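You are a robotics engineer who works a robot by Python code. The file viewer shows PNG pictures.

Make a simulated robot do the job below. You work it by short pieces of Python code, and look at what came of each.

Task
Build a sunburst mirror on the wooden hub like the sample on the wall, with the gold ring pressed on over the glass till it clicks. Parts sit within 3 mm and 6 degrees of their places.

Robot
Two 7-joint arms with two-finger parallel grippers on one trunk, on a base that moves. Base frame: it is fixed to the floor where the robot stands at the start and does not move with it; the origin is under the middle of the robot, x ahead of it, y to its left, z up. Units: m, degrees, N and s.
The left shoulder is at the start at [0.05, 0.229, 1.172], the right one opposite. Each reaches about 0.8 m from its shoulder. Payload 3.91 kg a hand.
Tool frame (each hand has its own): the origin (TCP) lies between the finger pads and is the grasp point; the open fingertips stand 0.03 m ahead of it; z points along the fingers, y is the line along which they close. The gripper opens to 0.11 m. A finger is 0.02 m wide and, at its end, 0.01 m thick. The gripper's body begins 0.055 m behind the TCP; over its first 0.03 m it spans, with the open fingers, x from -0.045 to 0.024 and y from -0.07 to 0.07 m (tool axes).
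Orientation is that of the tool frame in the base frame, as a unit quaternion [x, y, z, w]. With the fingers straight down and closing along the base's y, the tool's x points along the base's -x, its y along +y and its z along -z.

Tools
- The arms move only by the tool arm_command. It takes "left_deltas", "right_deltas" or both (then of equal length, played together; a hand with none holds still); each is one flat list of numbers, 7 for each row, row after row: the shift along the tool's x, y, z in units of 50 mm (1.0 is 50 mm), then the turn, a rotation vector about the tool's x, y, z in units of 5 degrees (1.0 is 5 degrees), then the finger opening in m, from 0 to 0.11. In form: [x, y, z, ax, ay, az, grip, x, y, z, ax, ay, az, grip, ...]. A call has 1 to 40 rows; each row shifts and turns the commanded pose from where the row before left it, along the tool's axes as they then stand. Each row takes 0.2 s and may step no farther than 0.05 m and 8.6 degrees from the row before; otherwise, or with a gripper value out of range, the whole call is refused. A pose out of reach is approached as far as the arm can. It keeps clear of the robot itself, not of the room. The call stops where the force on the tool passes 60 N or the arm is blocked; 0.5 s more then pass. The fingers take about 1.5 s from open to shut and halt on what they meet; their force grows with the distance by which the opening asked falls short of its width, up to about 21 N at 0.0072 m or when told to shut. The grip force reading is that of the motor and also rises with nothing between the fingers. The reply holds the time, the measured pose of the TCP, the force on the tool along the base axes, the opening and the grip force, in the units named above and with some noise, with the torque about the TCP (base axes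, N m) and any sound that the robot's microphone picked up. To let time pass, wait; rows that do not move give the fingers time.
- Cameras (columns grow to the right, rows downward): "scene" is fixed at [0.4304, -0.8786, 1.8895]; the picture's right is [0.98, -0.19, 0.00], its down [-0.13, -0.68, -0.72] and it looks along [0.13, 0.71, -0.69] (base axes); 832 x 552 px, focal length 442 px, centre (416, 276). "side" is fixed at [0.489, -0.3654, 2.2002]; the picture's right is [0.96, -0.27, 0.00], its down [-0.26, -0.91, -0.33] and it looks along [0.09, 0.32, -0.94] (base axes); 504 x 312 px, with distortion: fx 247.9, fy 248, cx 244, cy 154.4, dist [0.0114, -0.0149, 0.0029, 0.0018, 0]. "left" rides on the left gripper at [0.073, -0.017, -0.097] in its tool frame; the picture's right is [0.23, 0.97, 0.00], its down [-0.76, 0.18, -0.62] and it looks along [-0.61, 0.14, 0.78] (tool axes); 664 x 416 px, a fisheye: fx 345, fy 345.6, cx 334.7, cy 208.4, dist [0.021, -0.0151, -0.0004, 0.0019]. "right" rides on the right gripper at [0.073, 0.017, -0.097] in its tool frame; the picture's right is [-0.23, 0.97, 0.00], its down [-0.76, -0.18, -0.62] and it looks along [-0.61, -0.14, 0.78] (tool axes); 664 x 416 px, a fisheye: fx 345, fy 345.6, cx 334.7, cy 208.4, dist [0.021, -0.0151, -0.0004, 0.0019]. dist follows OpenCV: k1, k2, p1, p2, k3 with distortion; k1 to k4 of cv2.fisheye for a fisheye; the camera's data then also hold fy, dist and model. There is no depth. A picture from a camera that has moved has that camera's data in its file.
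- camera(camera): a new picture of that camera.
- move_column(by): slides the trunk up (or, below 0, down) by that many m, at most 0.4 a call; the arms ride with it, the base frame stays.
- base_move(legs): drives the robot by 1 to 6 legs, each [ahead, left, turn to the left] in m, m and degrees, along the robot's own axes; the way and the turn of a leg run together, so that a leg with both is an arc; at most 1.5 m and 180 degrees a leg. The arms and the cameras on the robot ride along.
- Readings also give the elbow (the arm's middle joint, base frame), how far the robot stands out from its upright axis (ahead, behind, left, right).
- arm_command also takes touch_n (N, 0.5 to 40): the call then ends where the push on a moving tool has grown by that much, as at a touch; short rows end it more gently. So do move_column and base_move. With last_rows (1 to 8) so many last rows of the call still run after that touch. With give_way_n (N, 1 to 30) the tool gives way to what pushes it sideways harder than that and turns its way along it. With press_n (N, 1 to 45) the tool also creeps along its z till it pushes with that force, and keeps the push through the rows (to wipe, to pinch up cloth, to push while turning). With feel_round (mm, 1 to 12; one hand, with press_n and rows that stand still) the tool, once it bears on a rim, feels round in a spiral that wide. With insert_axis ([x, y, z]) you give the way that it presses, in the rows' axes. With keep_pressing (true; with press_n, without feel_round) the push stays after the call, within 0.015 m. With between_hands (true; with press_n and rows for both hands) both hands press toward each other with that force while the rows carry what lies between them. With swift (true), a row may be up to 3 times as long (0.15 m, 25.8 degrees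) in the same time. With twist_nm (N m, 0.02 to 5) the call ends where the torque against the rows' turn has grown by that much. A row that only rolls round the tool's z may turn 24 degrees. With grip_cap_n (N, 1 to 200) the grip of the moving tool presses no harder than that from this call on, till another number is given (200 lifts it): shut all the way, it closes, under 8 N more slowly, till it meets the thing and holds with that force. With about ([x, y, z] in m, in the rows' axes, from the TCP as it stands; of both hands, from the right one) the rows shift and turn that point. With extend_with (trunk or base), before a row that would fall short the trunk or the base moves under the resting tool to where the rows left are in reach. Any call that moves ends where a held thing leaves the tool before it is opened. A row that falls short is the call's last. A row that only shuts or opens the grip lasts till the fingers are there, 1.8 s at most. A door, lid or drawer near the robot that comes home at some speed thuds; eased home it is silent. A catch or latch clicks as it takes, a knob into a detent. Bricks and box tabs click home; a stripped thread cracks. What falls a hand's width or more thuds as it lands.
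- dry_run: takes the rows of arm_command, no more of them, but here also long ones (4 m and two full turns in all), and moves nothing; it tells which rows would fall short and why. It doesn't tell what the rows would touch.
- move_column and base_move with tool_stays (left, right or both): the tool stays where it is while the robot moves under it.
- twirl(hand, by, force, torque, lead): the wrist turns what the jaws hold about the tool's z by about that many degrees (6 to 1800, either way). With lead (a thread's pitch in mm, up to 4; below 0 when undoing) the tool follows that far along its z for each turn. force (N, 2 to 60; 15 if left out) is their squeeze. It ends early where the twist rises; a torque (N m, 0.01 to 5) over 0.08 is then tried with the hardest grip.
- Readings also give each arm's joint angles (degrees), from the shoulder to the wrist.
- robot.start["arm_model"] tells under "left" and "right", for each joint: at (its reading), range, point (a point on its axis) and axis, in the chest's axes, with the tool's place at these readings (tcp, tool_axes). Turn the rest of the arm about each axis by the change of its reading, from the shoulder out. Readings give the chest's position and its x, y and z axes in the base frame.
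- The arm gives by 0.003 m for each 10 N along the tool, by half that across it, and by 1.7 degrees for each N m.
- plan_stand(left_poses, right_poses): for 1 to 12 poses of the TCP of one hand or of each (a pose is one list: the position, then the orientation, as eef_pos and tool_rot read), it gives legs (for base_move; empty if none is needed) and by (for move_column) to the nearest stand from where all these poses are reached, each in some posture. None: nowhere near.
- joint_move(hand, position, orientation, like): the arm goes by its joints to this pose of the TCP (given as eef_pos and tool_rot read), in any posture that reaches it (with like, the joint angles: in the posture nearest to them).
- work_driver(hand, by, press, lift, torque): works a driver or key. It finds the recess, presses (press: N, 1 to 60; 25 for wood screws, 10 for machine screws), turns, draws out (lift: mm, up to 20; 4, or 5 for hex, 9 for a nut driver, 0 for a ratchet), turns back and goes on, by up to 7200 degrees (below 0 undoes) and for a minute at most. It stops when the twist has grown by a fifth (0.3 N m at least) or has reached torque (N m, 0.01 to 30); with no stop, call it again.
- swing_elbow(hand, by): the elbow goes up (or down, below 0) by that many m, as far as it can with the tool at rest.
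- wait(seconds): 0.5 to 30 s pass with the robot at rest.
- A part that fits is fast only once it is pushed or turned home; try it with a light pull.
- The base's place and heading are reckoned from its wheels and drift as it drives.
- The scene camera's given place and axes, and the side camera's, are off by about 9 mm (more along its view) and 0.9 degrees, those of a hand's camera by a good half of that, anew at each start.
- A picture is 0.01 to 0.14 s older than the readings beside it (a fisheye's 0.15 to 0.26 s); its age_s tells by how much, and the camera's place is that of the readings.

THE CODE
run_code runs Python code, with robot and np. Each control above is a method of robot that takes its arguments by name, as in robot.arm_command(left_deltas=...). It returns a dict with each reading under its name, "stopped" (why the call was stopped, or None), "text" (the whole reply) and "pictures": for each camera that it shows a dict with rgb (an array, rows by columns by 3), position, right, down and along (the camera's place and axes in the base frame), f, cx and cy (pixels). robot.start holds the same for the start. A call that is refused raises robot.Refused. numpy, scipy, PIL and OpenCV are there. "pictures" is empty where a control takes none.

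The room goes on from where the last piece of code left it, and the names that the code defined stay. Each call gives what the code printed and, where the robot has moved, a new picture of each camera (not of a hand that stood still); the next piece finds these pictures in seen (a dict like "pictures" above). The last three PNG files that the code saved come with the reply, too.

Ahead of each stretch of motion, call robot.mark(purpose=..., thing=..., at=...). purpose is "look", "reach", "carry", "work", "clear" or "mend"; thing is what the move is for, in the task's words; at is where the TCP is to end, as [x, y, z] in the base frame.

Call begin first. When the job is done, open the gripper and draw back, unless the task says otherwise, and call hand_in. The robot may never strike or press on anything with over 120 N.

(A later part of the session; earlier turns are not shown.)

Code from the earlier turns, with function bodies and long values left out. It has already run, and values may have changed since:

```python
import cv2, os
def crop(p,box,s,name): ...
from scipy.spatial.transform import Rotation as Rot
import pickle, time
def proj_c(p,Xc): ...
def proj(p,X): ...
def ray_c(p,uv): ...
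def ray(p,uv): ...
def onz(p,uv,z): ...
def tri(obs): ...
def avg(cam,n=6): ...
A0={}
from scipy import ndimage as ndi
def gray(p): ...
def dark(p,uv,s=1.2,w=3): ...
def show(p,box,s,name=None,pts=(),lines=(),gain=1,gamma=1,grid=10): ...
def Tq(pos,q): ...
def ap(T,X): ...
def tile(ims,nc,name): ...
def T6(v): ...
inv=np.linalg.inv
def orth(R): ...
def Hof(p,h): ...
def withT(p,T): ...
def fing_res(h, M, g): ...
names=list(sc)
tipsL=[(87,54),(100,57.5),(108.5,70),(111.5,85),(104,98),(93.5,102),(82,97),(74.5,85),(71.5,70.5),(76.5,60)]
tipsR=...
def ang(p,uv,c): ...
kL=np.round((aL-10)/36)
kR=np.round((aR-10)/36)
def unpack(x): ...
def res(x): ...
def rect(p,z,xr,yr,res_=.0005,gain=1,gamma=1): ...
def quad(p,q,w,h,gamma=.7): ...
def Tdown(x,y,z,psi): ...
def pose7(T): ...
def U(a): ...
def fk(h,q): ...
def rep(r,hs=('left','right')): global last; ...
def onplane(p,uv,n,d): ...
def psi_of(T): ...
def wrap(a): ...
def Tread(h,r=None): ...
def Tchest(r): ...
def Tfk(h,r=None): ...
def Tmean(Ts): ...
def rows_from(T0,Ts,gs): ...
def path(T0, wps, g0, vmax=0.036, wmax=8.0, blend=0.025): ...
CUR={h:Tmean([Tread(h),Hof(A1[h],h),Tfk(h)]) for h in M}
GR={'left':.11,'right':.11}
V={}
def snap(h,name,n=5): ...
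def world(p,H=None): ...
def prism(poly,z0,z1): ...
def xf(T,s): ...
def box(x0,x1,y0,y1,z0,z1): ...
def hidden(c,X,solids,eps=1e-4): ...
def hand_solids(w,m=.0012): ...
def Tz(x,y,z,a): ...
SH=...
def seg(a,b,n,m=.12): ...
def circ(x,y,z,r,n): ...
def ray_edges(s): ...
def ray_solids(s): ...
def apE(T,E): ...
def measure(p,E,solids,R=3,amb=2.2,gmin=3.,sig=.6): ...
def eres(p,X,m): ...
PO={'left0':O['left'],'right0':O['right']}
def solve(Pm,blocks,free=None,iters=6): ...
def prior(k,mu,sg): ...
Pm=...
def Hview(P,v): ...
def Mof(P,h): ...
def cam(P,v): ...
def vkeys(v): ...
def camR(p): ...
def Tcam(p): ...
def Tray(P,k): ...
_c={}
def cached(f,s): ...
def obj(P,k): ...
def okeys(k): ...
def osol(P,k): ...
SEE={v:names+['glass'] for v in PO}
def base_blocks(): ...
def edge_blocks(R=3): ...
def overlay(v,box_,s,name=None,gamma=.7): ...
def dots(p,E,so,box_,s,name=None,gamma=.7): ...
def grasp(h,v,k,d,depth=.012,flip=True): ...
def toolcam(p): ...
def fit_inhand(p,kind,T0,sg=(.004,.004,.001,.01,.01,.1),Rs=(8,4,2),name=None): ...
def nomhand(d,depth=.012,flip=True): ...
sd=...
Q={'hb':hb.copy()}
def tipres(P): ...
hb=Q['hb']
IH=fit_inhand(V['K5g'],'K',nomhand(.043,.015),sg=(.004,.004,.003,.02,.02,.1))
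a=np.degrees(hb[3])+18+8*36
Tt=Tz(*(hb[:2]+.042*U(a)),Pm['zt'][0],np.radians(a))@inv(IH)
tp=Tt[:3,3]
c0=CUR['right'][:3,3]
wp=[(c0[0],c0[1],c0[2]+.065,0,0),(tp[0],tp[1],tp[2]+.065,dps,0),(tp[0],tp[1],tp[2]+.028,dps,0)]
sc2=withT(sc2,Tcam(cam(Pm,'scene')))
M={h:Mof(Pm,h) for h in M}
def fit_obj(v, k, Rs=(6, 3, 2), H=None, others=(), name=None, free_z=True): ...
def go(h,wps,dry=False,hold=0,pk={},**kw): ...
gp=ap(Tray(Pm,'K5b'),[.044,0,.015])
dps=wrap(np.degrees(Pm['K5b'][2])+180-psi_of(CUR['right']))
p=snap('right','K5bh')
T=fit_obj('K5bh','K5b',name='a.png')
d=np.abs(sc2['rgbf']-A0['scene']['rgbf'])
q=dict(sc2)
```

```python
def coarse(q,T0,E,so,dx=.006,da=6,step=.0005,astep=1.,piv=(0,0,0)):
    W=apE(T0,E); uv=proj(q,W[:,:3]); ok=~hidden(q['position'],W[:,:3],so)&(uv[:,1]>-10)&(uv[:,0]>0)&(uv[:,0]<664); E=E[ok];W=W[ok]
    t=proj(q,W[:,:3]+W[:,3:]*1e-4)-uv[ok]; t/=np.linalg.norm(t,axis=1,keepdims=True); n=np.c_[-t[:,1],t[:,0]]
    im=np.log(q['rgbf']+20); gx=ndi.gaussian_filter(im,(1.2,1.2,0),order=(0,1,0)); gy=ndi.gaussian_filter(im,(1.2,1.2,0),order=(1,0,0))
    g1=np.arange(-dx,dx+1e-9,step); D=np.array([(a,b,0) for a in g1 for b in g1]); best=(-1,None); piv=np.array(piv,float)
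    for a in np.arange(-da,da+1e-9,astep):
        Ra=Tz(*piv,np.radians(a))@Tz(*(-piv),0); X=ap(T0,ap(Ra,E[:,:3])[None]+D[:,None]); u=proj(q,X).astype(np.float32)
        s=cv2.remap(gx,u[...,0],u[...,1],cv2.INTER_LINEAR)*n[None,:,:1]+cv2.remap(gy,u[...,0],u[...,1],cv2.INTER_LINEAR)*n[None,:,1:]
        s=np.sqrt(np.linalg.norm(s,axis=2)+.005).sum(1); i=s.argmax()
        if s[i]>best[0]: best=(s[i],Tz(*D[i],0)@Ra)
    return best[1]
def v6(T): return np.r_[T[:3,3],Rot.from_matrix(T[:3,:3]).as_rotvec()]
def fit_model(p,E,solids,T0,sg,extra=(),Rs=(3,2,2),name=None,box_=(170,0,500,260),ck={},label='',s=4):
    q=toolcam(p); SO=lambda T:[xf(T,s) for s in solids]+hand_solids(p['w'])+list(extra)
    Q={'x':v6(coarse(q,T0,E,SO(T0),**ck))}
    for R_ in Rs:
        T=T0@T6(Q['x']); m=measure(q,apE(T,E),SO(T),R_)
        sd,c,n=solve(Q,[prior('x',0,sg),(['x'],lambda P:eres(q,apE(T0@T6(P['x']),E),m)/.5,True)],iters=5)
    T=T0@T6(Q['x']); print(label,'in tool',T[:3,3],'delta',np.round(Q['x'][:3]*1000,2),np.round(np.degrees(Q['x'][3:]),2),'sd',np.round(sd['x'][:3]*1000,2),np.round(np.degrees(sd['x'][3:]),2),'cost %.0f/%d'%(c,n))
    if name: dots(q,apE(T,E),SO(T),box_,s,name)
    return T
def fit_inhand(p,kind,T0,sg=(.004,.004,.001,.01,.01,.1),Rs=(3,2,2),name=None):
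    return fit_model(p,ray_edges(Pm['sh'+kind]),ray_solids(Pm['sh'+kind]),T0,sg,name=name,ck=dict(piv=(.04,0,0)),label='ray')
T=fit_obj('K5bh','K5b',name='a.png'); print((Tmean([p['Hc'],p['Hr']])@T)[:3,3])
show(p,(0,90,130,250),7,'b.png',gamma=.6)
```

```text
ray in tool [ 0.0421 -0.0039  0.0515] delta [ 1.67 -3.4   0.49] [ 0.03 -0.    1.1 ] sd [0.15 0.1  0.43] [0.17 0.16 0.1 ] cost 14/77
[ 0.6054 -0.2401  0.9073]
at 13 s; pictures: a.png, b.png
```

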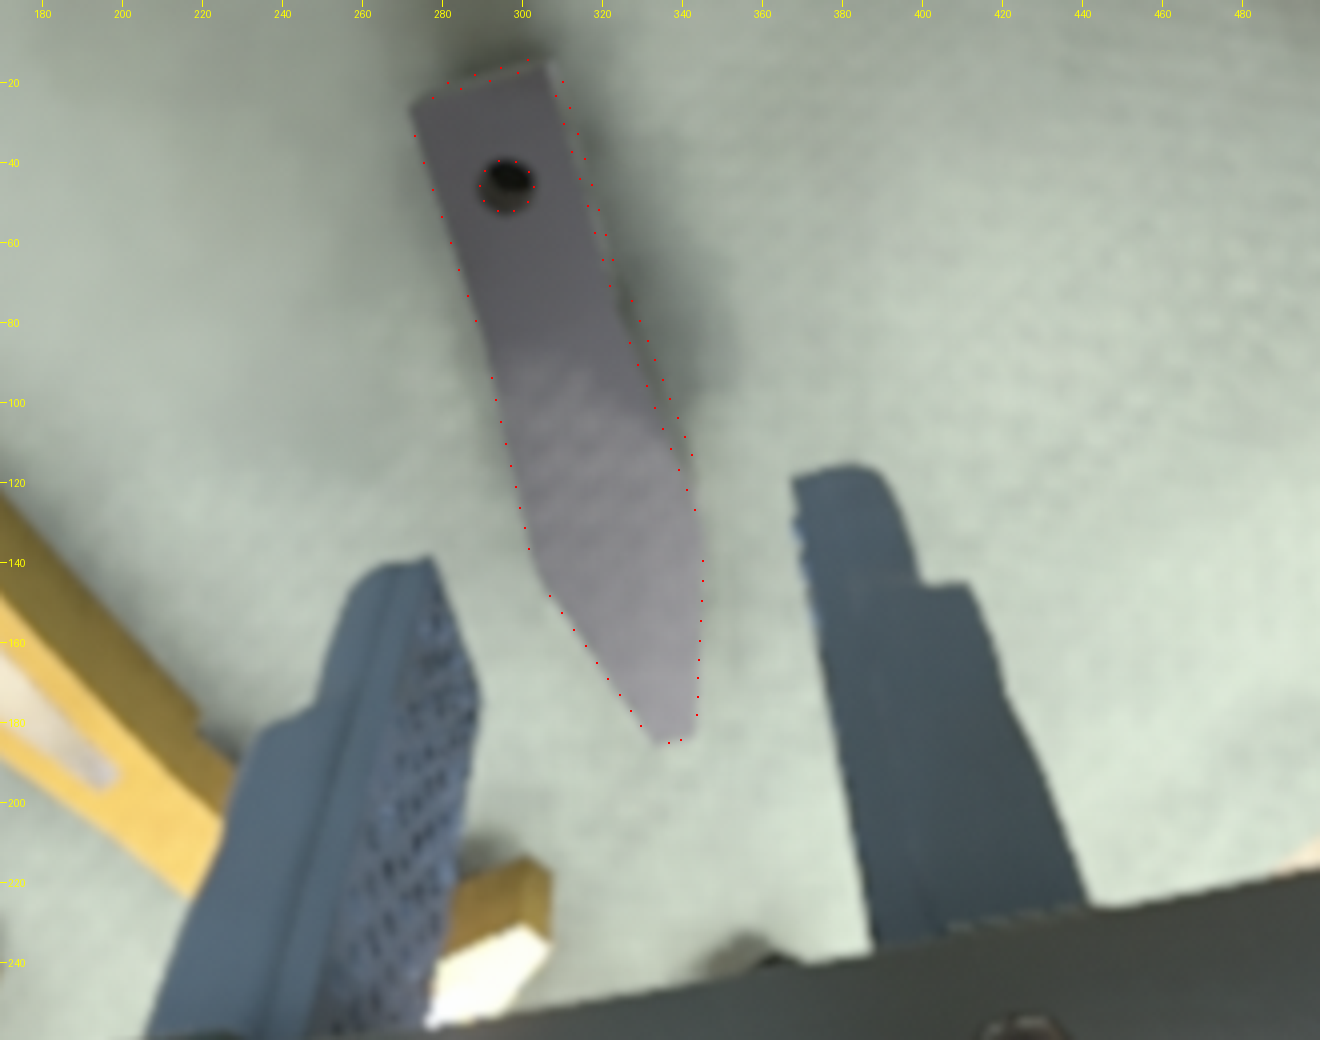

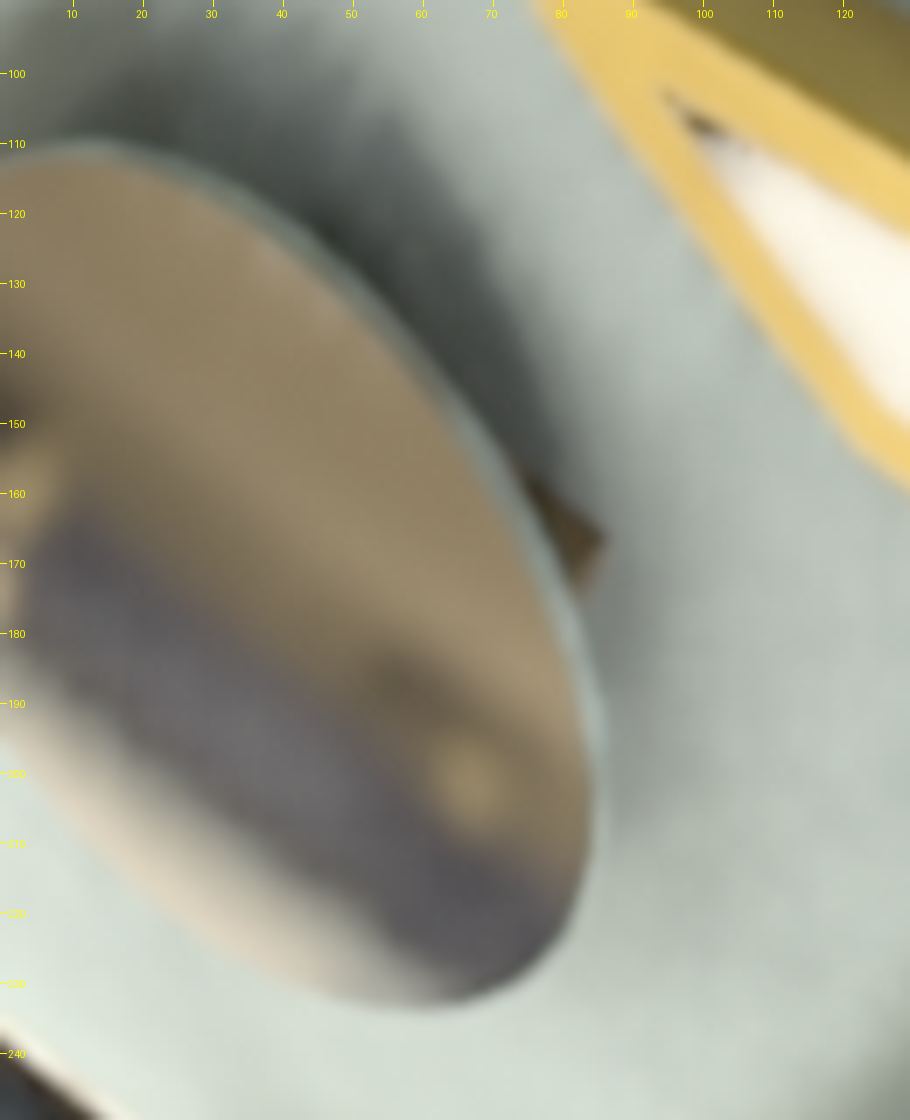

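```python
print(p['age_s'])
r=robot.wait(seconds=.5); rep(r,('right',)); p=snap('right','K5bh2'); print(p['age_s'])
T=fit_obj('K5bh2','K5b'); print((Tmean([p['Hc'],p['Hr']])@T)[:3,3])
```

```text
0.228
t 13.3 stop None
 right p [0.6445, -0.2565, 0.9586] psi 153.7 z-axis [-0.0014 -0.0058] F [-0.3, -0.7, -0.6] meanF [-0.24, -0.41, -0.25] Tq [0.0, -0.07, -0.04] w 0.0379 gf 0.1 q [91.3, 38.1, -95.7, 90.0, -89.1, 85.3, -96.0]
 chest [0.1208, -0.1251, 1.1702] []
K5bh2 cam-hand [ 0.645  -0.2531  0.9584] 153.63 [-0.0018 -0.004 ]
0.237
ray in tool [0.0442 0.0003 0.0504] delta [-0.64  0.94  1.32] [ 0.03 -0.02 -0.2 ] sd [0.15 0.1  0.44] [0.17 0.16 0.11] cost 13/61
[ 0.6052 -0.2352  0.9081]
at 13 s; pictures: scene, side
```

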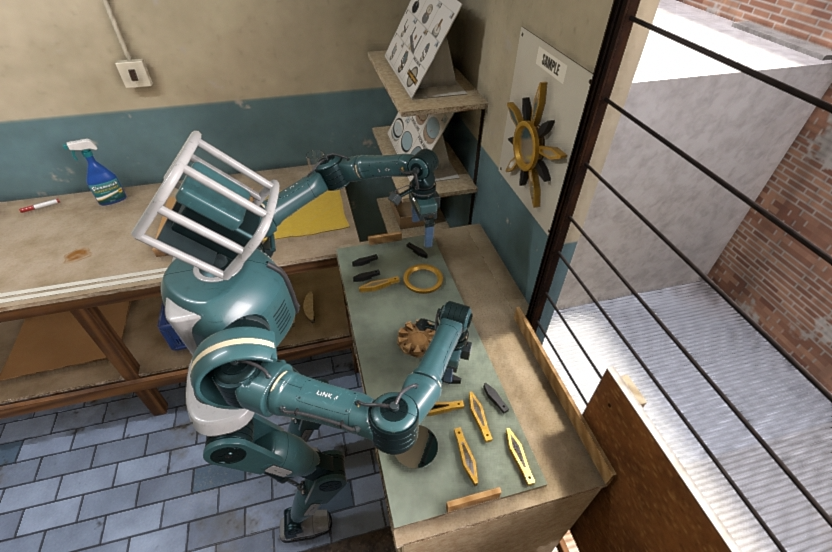

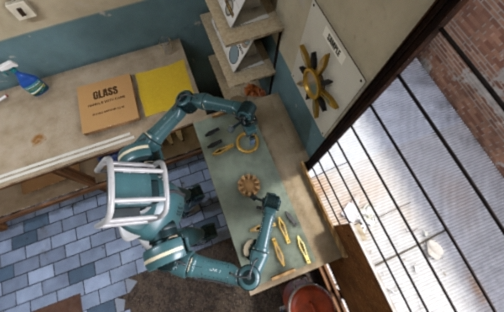

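```python
def grasp(h,T,d,depth=.0145,flip=True,cap=10):
    W=CUR[h]@T; gp=ap(W,[d,0,.03-depth]); dps=wrap(psi_of(W)+(180 if flip else 0)-psi_of(CUR[h]))
    print('correction',gp-CUR[h][:3,3],dps)
    Ts,gs=path(CUR[h],[(gp[0],gp[1],gp[2]+.02,dps,GR[h]),(gp[0],gp[1],gp[2],dps,GR[h])],GR[h],vmax=.018,blend=.008)
    Ts+=[Ts[-1]]*2; gs+=[GR[h],0.]
    r=robot.arm_command(**{h+'_deltas':rows_from(CUR[h],Ts,gs)},grip_cap_n=cap); CUR[h]=Ts[-1]; GR[h]=0.; rep(r,(h,)); print(' cmd',CUR[h][:3,3],psi_of(CUR[h]),'fk',Tfk(h)[:3,3])
    if r['stopped']: CUR[h]=Tread(h)
    return r
r=grasp('right',T,.044)
p=snap('right','K5bg'); IH=fit_inhand(p,'K',nomhand(.044,.0145),sg=(.004,.004,.002,.02,.02,.1),name='a.png')
# hub model
def hub_parts(s):
    hs,ri,ro,hl,dp,rp,pr,ph,rb,db=s   # half slot, lip inner, lip outer, lip height, slot depth, pin circle, pin radius, pin height, base apothem, base depth
    t18=np.tan(np.radians(18)); r0=hs/np.sin(np.radians(18)); return r0,(ri-r0)*t18,(ro-r0)*t18
def hub_edges(s):
    hs,ri,ro,hl,dp,rp,pr,ph,rb,db=s; r0,wi,wo=hub_parts(s); E=[]
    for g in (-1,1):
        E+=[seg((r0,0,0),(ri,g*wi,0),7),seg((ri,g*wi,hl),(ro,g*wo,hl),1,.5),seg((r0,0,-dp),(ro,g*wo,-dp),6)]
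    E+=[seg((ri,-wi,0),(ri,wi,0),4,.2),seg((ri,-wi,hl),(ri,wi,hl),4,.2),seg((ro,-wo,hl),(ro,wo,hl),5,.15)]
    Et=apE(Tz(0,0,0,np.radians(18)),np.vstack(E))
    Es=np.vstack([seg((rb,-hs,-dp),(rb,hs,-dp),4,.15),seg((rb,-.016,-db),(rb,.016,-db),6,.05)])
    E=np.vstack([Et,Es]); return np.vstack([apE(Tz(0,0,0,np.radians(36*k)),E) for k in range(10)])
def hub_solids(s):
    hs,ri,ro,hl,dp,rp,pr,ph,rb,db=s; r0,wi,wo=hub_parts(s)
    a=np.radians(18+36*np.arange(10)); S_=[prism(np.c_[np.cos(a),np.sin(a)]*rb/np.cos(np.radians(18)),-db,-dp)]
    t=[prism([(r0,0),(ro,-wo),(ro,wo)],-dp-.001,0),prism([(ri,wi),(ri,-wi),(ro,-wo),(ro,wo)],-.001,hl)]
    for k in a: S_+=[xf(Tz(0,0,0,k),q) for q in t]
    return S_
SHH=np.array([.0091,.053,.057,.004,.012,.046,.002,.008,.059,.017])
Pm['shH']=SHH.copy(); Pm['hub']=np.array([hb[0],hb[1],.907,hb[3]+np.radians(18)])
def obj(P,k):
    if k=='glass': return circ(*P[k],60)
    if k=='hub': return apE(Tz(*P['hub']),cached(hub_edges,P['shH']))
    return apE(Tray(P,k),cached(ray_edges,P['sh'+k[0]]))
def okeys(k): return ['glass'] if k=='glass' else ['hub','shH'] if k=='hub' else [k,'zt','sh'+k[0]]
def osol(P,k): return [] if k=='glass' else [xf(Tz(*P['hub']),s) for s in hub_solids(P['shH'])] if k=='hub' else [xf(Tray(P,k),s) for s in ray_solids(P['sh'+k[0]])]
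q=V['K5p']; Th=fit_model(q,hub_edges(SHH),hub_solids(SHH),inv(Tmean([q['Hc'],q['Hr']]))@Tz(*Pm['hub']),(.004,.004,.001,.003,.003,.02),name='b.png',box_=(200,0,430,80),s=6,ck=dict(da=2),label='hub')
```

```text
correction [-0.0001  0.0002 -0.0349] -0.1046164288369198
t 16.0 stop None
 right p [0.644, -0.2567, 0.9223] psi 153.5 z-axis [0.0005 0.0019] F [-0.8, -0.1, 0.0] meanF [0.09, -0.05, 0.15] Tq [0.0, -0.01, -0.01] w 0.0212 gf 10.1 q [87.7, 37.9, -96.9, 89.2, -91.7, 81.6, -96.3]
 chest [0.1208, -0.1251, 1.1702] ["right joints allow a turn about the tool's z of: [270.0, -70.0]"]
 cmd [ 0.6448 -0.2555  0.9231] 153.6289568687946 fk [ 0.6436 -0.2563  0.9234]
K5bg cam-hand [ 0.6452 -0.255   0.9232] 153.65 [0.0018 0.0031]
ray in tool [0.0449 0.0002 0.0155] delta [-0.87  0.17  0.  ] [ 0.63 -0.08 -0.5 ] sd [0.14 0.12 0.62] [0.44 0.45 0.16] cost 9/64
hub in tool [0.0883 0.011  0.07  ] delta [ 1.55 -2.05  2.14] [ 0.1   0.03 -1.1 ] sd [0.1  0.11 0.39] [0.16 0.16 0.14] cost 52/64
at 16 s; pictures: scene, right, side, a.png, b.png
```

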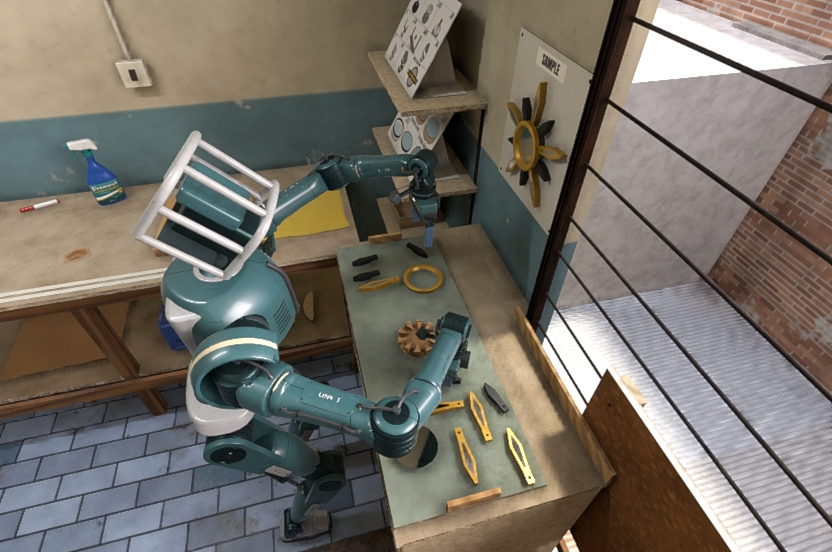

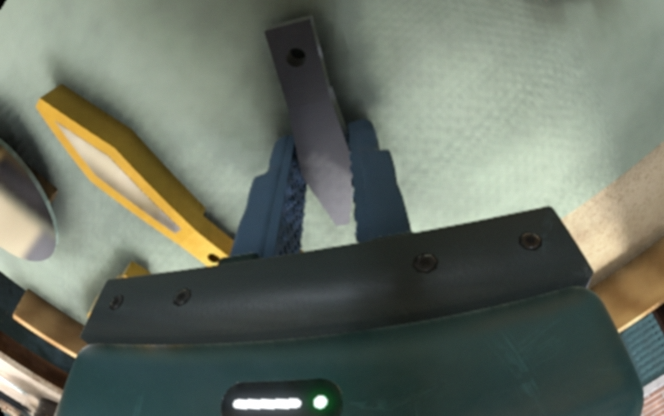

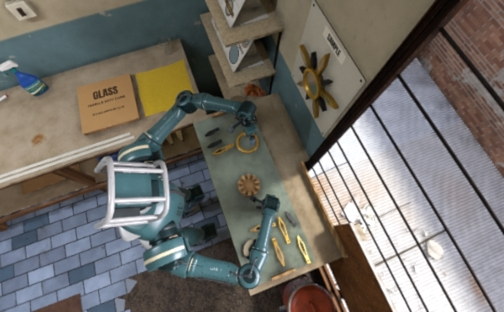

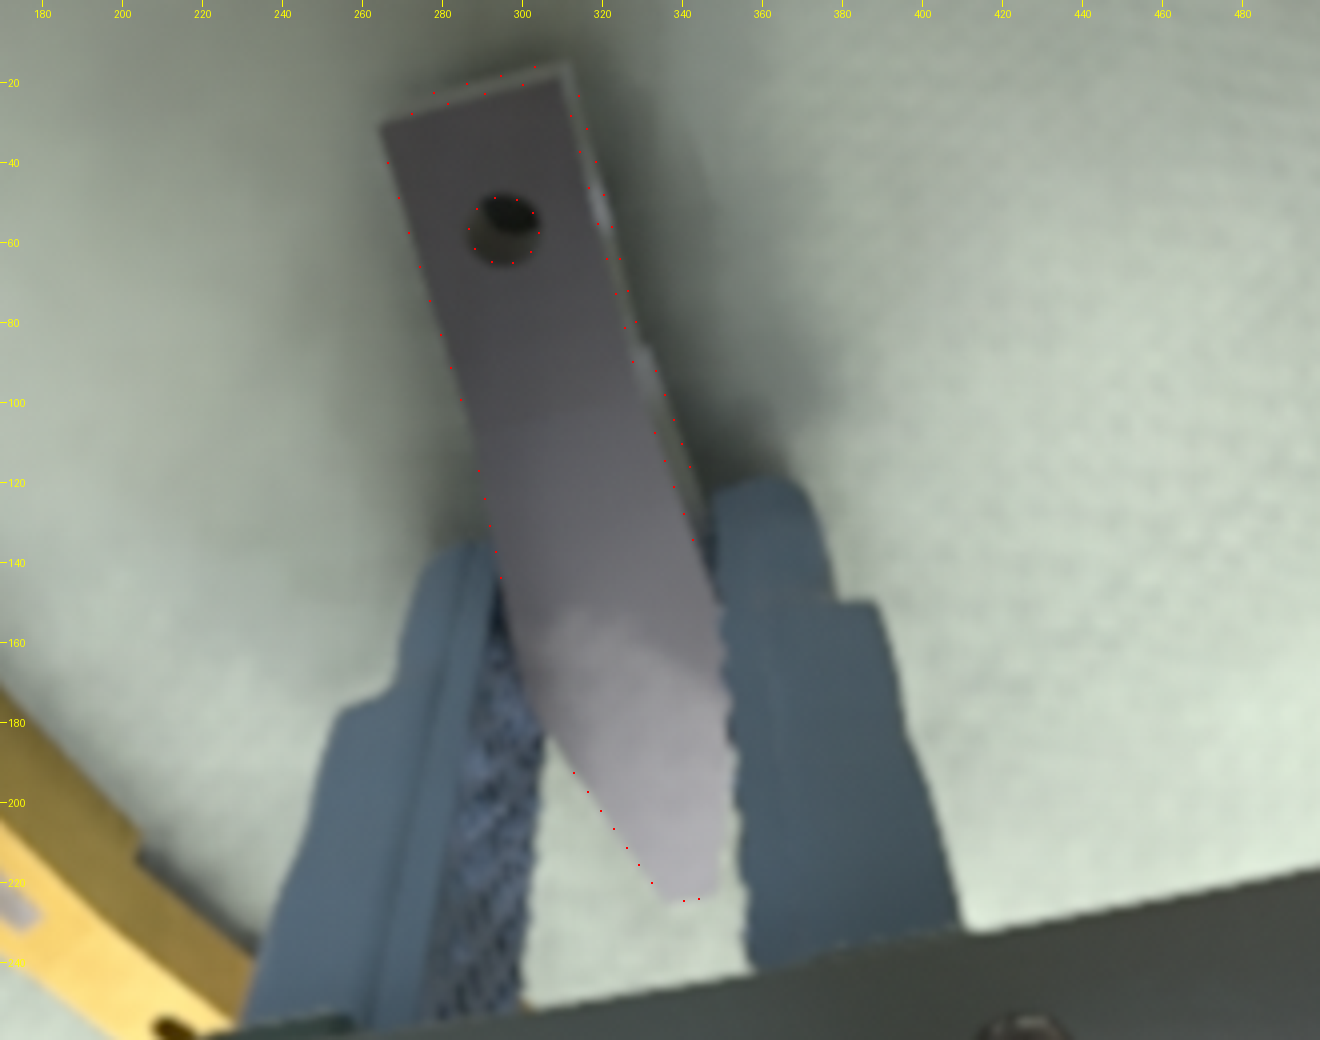

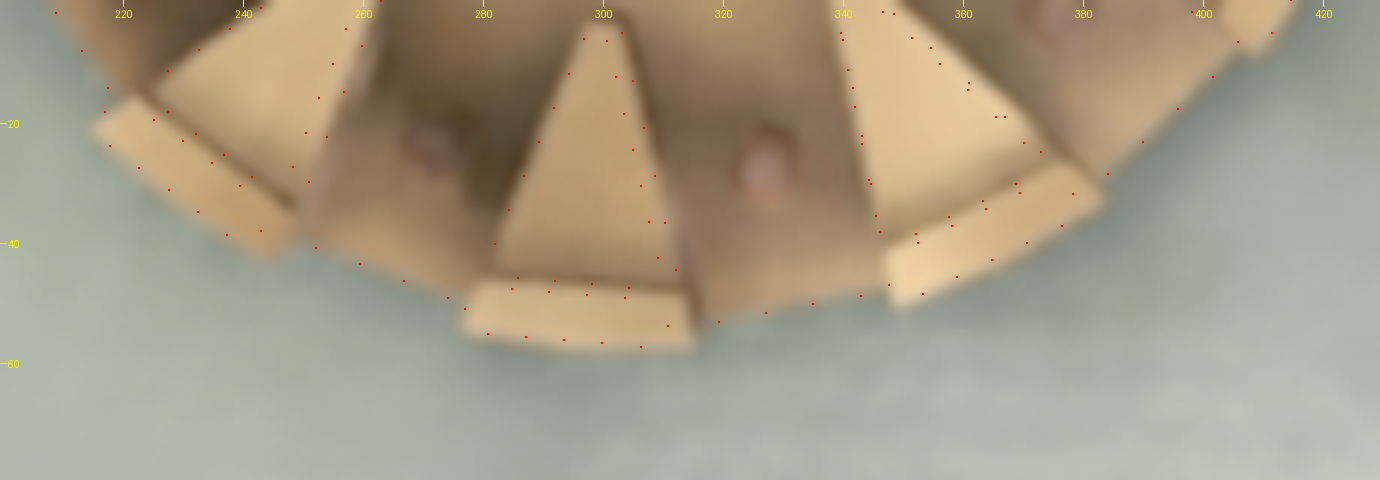

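```python
def slot_target(k,IH):
    hbp=Pm['hub']; a=np.degrees(hbp[3])+36*k
    return Tz(*(hbp[:2]+Pm['shH'][5]*U(a)),Pm['zt'][0],np.radians(a))@inv(IH)
Tt=slot_target(8,IH); tp=Tt[:3,3]; dps=wrap(psi_of(Tt)-psi_of(CUR['right'])); print(tp,dps); c0=CUR['right'][:3,3].copy(); ZG=c0[2]
robot.mark(purpose='carry',thing='black ray',at=list(map(float,tp)))
r=go('right',[(c0[0],c0[1],ZG+.035,0,0),(tp[0],tp[1],ZG+.025,dps,0)],hold=2,pk=dict(vmax=.022,wmax=6)); p=snap('right','K5bp')
IH2=fit_inhand(p,'K',IH,sg=(.004,.004,.002,.02,.02,.1),name='a.png')
show(p,(170,0,450,120),5,'b.png',gamma=.8,grid=10)
```

```text
[ 0.6486 -0.1784  0.9222] -23.05074228196105
t 18.1 stop None
 right p [0.6493, -0.1795, 0.9487] psi 130.4 z-axis [ 0.0018 -0.0008] F [-0.2, 1.4, -0.2] meanF [-0.08, 0.23, -0.17] Tq [0.0, 0.03, -0.01] w 0.0209 gf 10.1 q [90.2, 25.6, -96.2, 82.5, -89.2, 84.1, -67.7]
 chest [0.1208, -0.1252, 1.1698] ["right joints allow a turn about the tool's z of: [240.0, -100.0]"]
 cmd [ 0.6486 -0.1784  0.9481] 130.58 fk [ 0.6473 -0.1789  0.9474] 130.37
K5bp cam-hand [ 0.6489 -0.177   0.9482] 130.32 [ 0.0032 -0.0025]
ray in tool [0.0448 0.     0.0159] delta [ 0.07 -0.13 -0.42] [ 0.63 -0.14  0.04] sd [0.12 0.1  0.54] [0.44 0.38 0.12] cost 9/65
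at 18 s; pictures: scene, right, side, a.png, b.png
```

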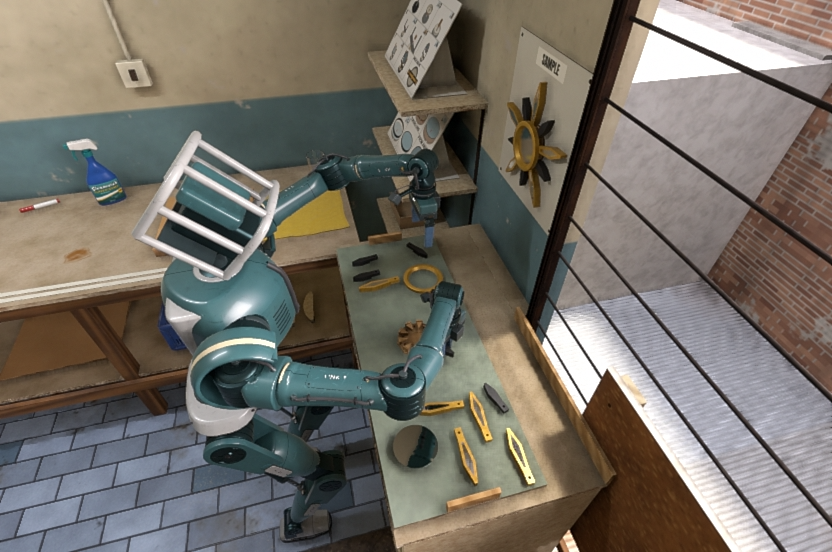

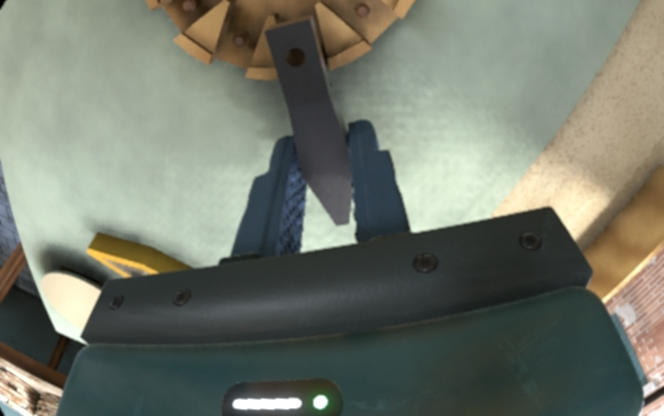

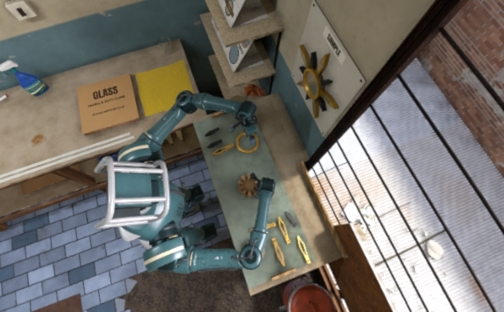

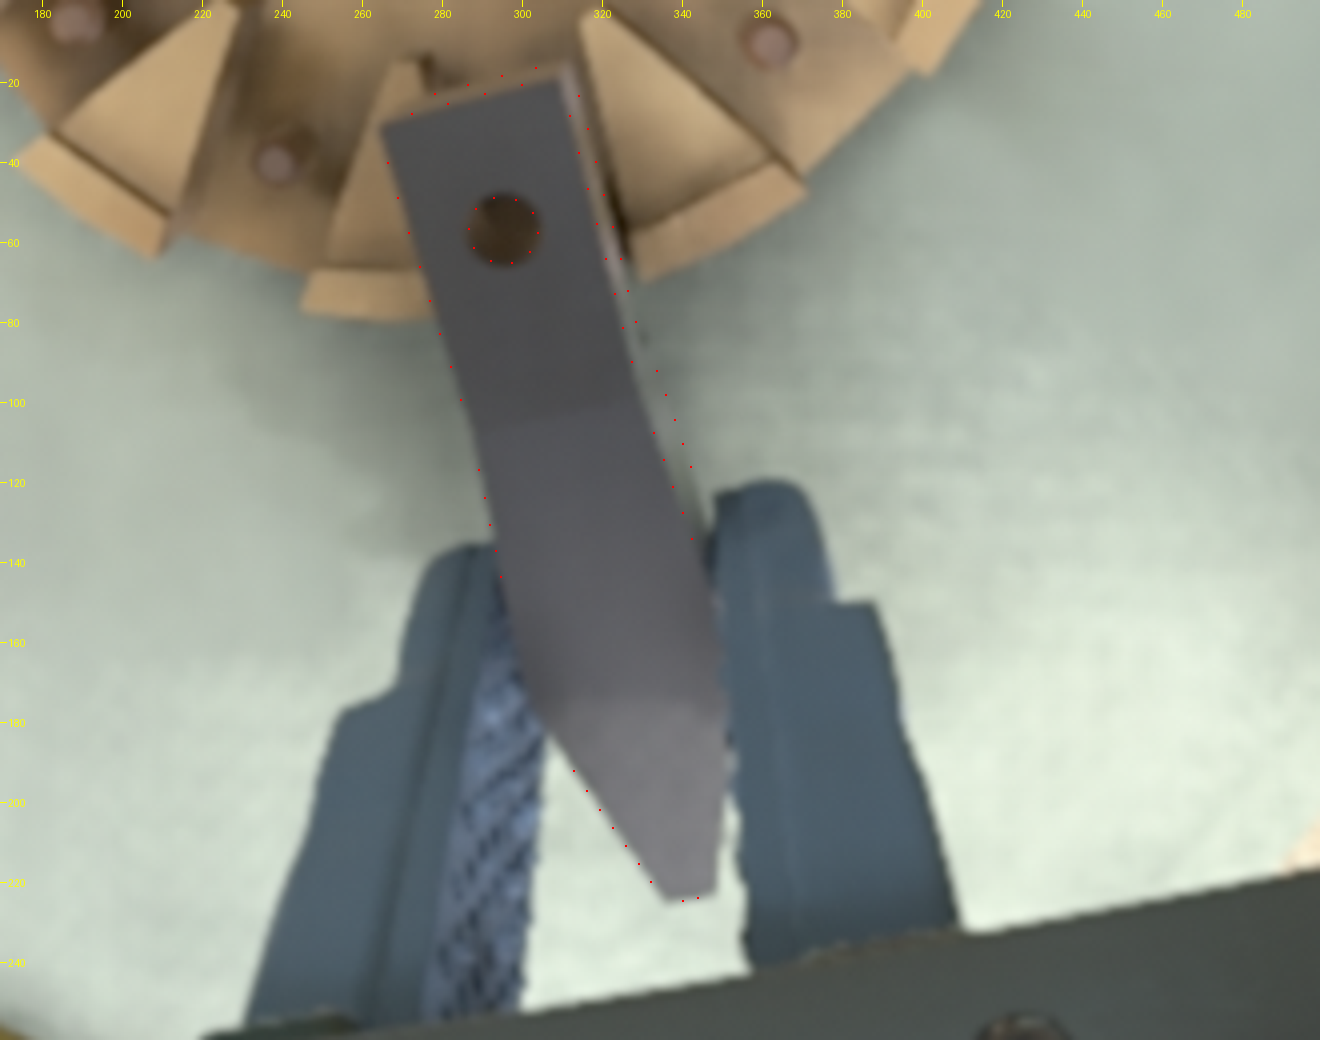

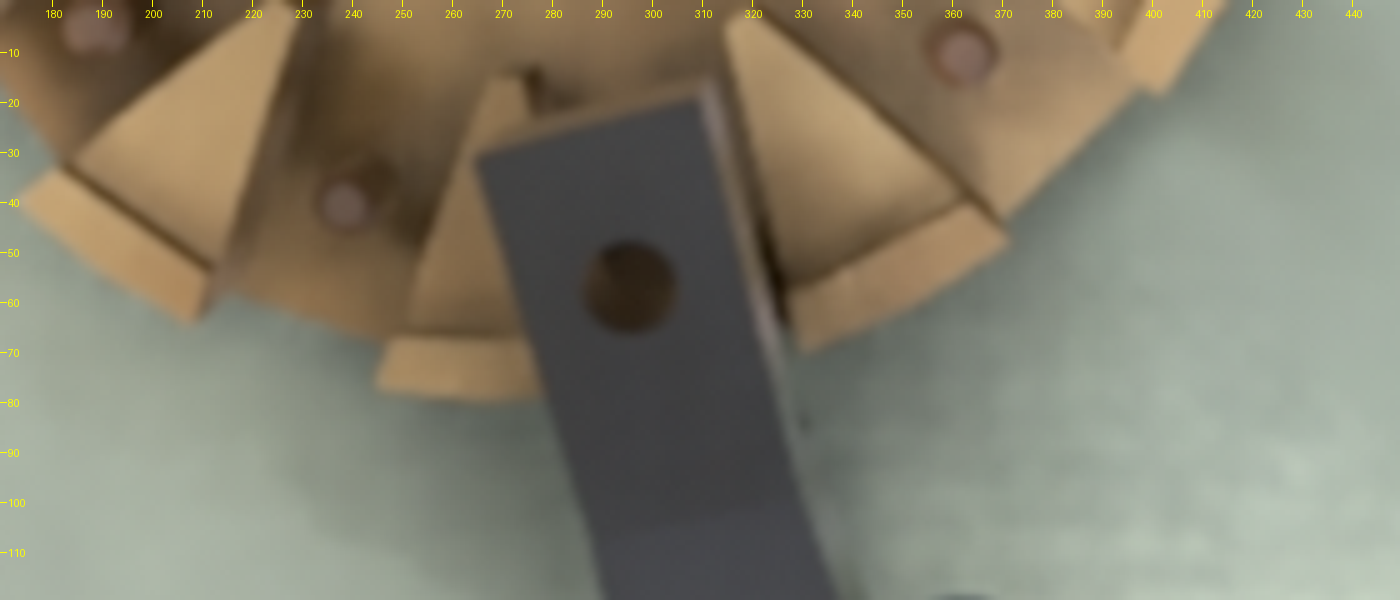

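```python
t18=np.tan(np.radians(18))
def arc(r,b,w,z,n,m=.2):
    y=np.linspace(-1+m,1-m,n); d=np.c_[-2*b*y/w,np.ones(n),np.zeros(n)]; return np.c_[r+b*(1-y*y),y*w,np.full(n,z),d/np.linalg.norm(d,axis=1,keepdims=True)]
def hub_edges(s):
    hs,ri,ro,hl,dp,rp,pr,ph,rb,db,rt,bi,bo=s; r0=hs/np.sin(np.radians(18)); wi,wo,wt=(ri-r0)*t18,(ro-r0)*t18,(rt-r0)*t18; E=[]
    for g in (-1,1):
        E+=[seg((rt,g*wt,0),(ri,g*wi,0),8),seg((ri,g*wi,hl),(ro,g*wo,hl),2,.35),seg((rt,g*wt,-dp),(ro,g*wo,-dp),6)]
    E+=[arc(ri,bi,wi,0,4,.35),arc(ri,bi,wi,hl,4,.35),arc(ro,bo,wo,hl,6),seg((rt,-.001,0),(rt,.001,0),1,.5)]
    Et=apE(Tz(0,0,0,np.radians(18)),np.vstack(E))
    Es=np.vstack([seg((rb,-hs,-dp),(rb,hs,-dp),4,.15),seg((rb,-.016,-db),(rb,.016,-db),6,.05),circ(rp,0,ph-dp,pr,6)])
    E=np.vstack([Et,Es]); return np.vstack([apE(Tz(0,0,0,np.radians(36*k)),E) for k in range(10)])
def hub_solids(s):
    hs,ri,ro,hl,dp,rp,pr,ph,rb,db,rt,bi,bo=s; r0=hs/np.sin(np.radians(18)); wi,wo,wt=(ri-r0)*t18,(ro-r0)*t18,max((rt-r0)*t18,1e-4)
    a=np.radians(18+36*np.arange(10)); S_=[prism(np.c_[np.cos(a),np.sin(a)]*rb/np.cos(np.radians(18)),-db,-dp)]
    t=[prism([(rt,wt),(rt,-wt),(ro,-wo),(ro,wo)],-dp-.001,0),prism([(ri+max(bi,0),wi),(ri+max(bi,0),-wi),(ro,-wo),(ro,wo)],-.001,hl)]
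    for k in a: S_+=[xf(Tz(0,0,0,k),q) for q in t]
    return S_
SHH=np.array([.0085,.0525,.0565,.004,.012,.046,.0016,.008,.058,.017,.031,.0003,.0006]); Pm['shH']=SHH.copy(); _c.clear()
q=V['K5bp']; HELD={'K5bp':[xf(IH2,s) for s in ray_solids(Pm['shK']+[-.0015,.0015,0,0,.0015,0,0,0,0,0])]}
for v in ('K5p','K5bp'):
    q=V[v]; H=Tmean([q['Hc'],q['Hr']]); Th=fit_model(q,hub_edges(SHH),hub_solids(SHH),inv(H)@Tz(*Pm['hub']),(.004,.004,.001,.002,.002,.02),extra=HELD.get(v,()),ck=dict(da=2),label='hub'); print((H@Th)[:3,3],psi_of(H@Th))
Pm['hub']=np.r_[(H@Th)[:3,3],np.radians(psi_of(H@Th))]
V.pop('K5bh',None); Pm.pop('v_K5bh',None)
for v in ('left0','right0','left1','right1','scene'): SEE[v]=names+['glass','hub']
SEE['K5p']=['hub','K5b','G2']; SEE['K5bp']=['hub','G2']; SEE['K5bh2']=['K5b','G2','G3','G4']; SEE['K5bg']=['G2']
LOOSE={'K5h':4,'left1':2,'right1':2,'K5p':1.5}
def base_blocks():
    B=[prior('Mleft',0,[.006]*3+[.009]*3),prior('Mright',0,[.006]*3+[.009]*3),prior('scene',0,[.009,.009,.015]+[.016]*3),prior('base0',0,[.003,.003,.005]),
       prior('g',[.01,.03,.055,.023,-.06,.025,.045],[.001,.0007,.0004,1,1,1,1]),prior('shK',SH['K'],.004),prior('shG',SH['G'],.004),prior('shH',SHH,.002),
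       (['shK','shG'],lambda P:(P['shK']-P['shG'])[[0,1,2,7,8,9]]/.0001,False)]
    for h in ('left','right'): B.append((['M'+h,'g'],lambda P,h=h:fing_res(h,Mof(P,h),P['g']),True))
    for v in SEE:
        if v=='scene': continue
        Pm.setdefault('v_'+v,np.zeros(6)); B.append(prior('v_'+v,0,np.array([.0008]*3+[.002]*3)*LOOSE.get(v,1)))
    for v in PO:
        for k,uv in PO[v].items(): B.append((vkeys(v)+[k,'zt'],lambda P,v=v,k=k,uv=uv:(proj(cam(P,v),np.r_[P[k][:2],P['zt']])-uv)/(.3 if k[0]=='G' or v not in('scene','right0','right1') else .6),True))
    return B
FAR=('scene','left0','left1','right0','right1')
def edge_blocks(R=3):
    B=[]
    for v in SEE:
        p=cam(Pm,v); so=sum([osol(Pm,k) for k in SEE[v]],[])
        if v!='scene': so+=[xf(Hview(Pm,v),s) for s in hand_solids(V[v]['w'])+list(HELD.get(v,()))]
        for k in SEE[v]:
            m=measure(p,obj(Pm,k),so,R)
            if len(m[0])>3: B.append((vkeys(v)+okeys(k),lambda P,v=v,k=k,m=m:eres(cam(P,v),obj(P,k),m)/(1. if v in FAR else .5),True))
    return B
def BA(Rs=(4,2.5,2),keys=('Mleft','Mright','zt','shK','shG','hub','shH','glass')):
    t=time.time()
    for R_ in Rs:
        b=base_blocks(); sd,c,n=solve(Pm,b+edge_blocks(R_),iters=2); print('%.0f/%d'%(c,n),end=' ')
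    print('%.1fs'%(time.time()-t))
    for k in keys: print(k,np.round(Pm[k]*1000,2),'sd',np.round(sd[k]*1000,2))
    for h in M: M[h]=Mof(Pm,h)
BA((4,3,2,2))
for v in SEE:
    if v!='scene': print(v,np.round(Pm['v_'+v]*1000,1))
tile([overlay('K5bp',(170,0,450,100),5),overlay('K5p',(170,0,450,70),5)],1,'a.png')
tile([overlay('left0',(45,15,155,135),6),overlay('right0',(370,120,480,240),6)],2,'b.png')
```

```text
hub in tool [0.0881 0.0113 0.0696] delta [ 1.94 -2.14  2.53] [-0.09 -0.04 -0.52] sd [0.08 0.07 0.29] [0.11 0.11 0.1 ] cost 74/101
[ 0.5924 -0.1104  0.9095] 21.554372802831697
hub in tool [0.0889 0.0018 0.039 ] delta [ 2.84 -1.47  2.17] [-0.06 -0.06 -0.91] sd [0.07 0.05 0.18] [0.11 0.11 0.08] cost 107/118
[ 0.593  -0.1094  0.9092] 21.16563817416099
992/3792 700/3870 471/3892 430/3983 3.5s
Mleft [-1.3  -9.34  4.06  6.55 -6.16  2.64] sd [0.23 0.52 1.03 2.2  1.66 1.4 ]
Mright [ 2.79  5.31 -3.2  -4.67  4.39  2.14] sd [0.21 0.5  1.06 1.31 1.31 1.16]
zt [907.54] sd [1.15]
shK [-12.27   8.01  18.13  47.88  11.02  77.64   2.97   2.98  17.44  11.85] sd [0.13 0.05 0.77 0.48 0.09 0.24 0.15 0.05 0.11 0.16]
shG [-12.32   8.17  18.13  74.17  14.25 119.83   3.25   2.84  17.56  11.86] sd [0.14 0.06 0.77 0.39 0.07 0.27 0.09 0.07 0.08 0.15]
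hub [ 591.7  -110.03  907.54  380.5 ] sd [0.56 0.5  1.17 1.81]
shH [ 8.31 52.6  57.21  3.24 11.84 45.34  2.04  9.3  59.01 15.49 31.04  0.15  0.84] sd [0.03 0.31 0.17 0.2  0.35 0.16 0.07 0.47 0.17 0.73 0.16 0.36 0.16]
glass [ 522.85 -425.22  910.2    52.09] sd [0.57 0.58 1.18 0.14]
left0 [ 0.4  0.5 -0.2  1.4  0.2 -0. ]
right0 [-0.5 -0.5 -0.3 -0.4 -0.7  1.8]
left1 [-1.8 -0.8  0.  -0.8 -1.7  1. ]
right1 [-2.7 -1.9  0.9 -0.8  2.   1.8]
K5h [-0.  -0.1 -3.9 -1.4  3.2  0.6]
K5g [ 0.   0.2  0.6 -0.7  0.4  2.2]
K5p [ 0.7  0.2  0.2  1.1 -0.5  2.1]
K5bp [ 0.3 -0.3  0.5  0.6  0.2 -6.3]
K5bh2 [ 0.5 -0.4  0.2  0.6  0.2  1.3]
K5bg [ 0.2  0.1 -0.7  1.3 -0.4  0.2]
at 18 s; pictures: a.png, b.png
```

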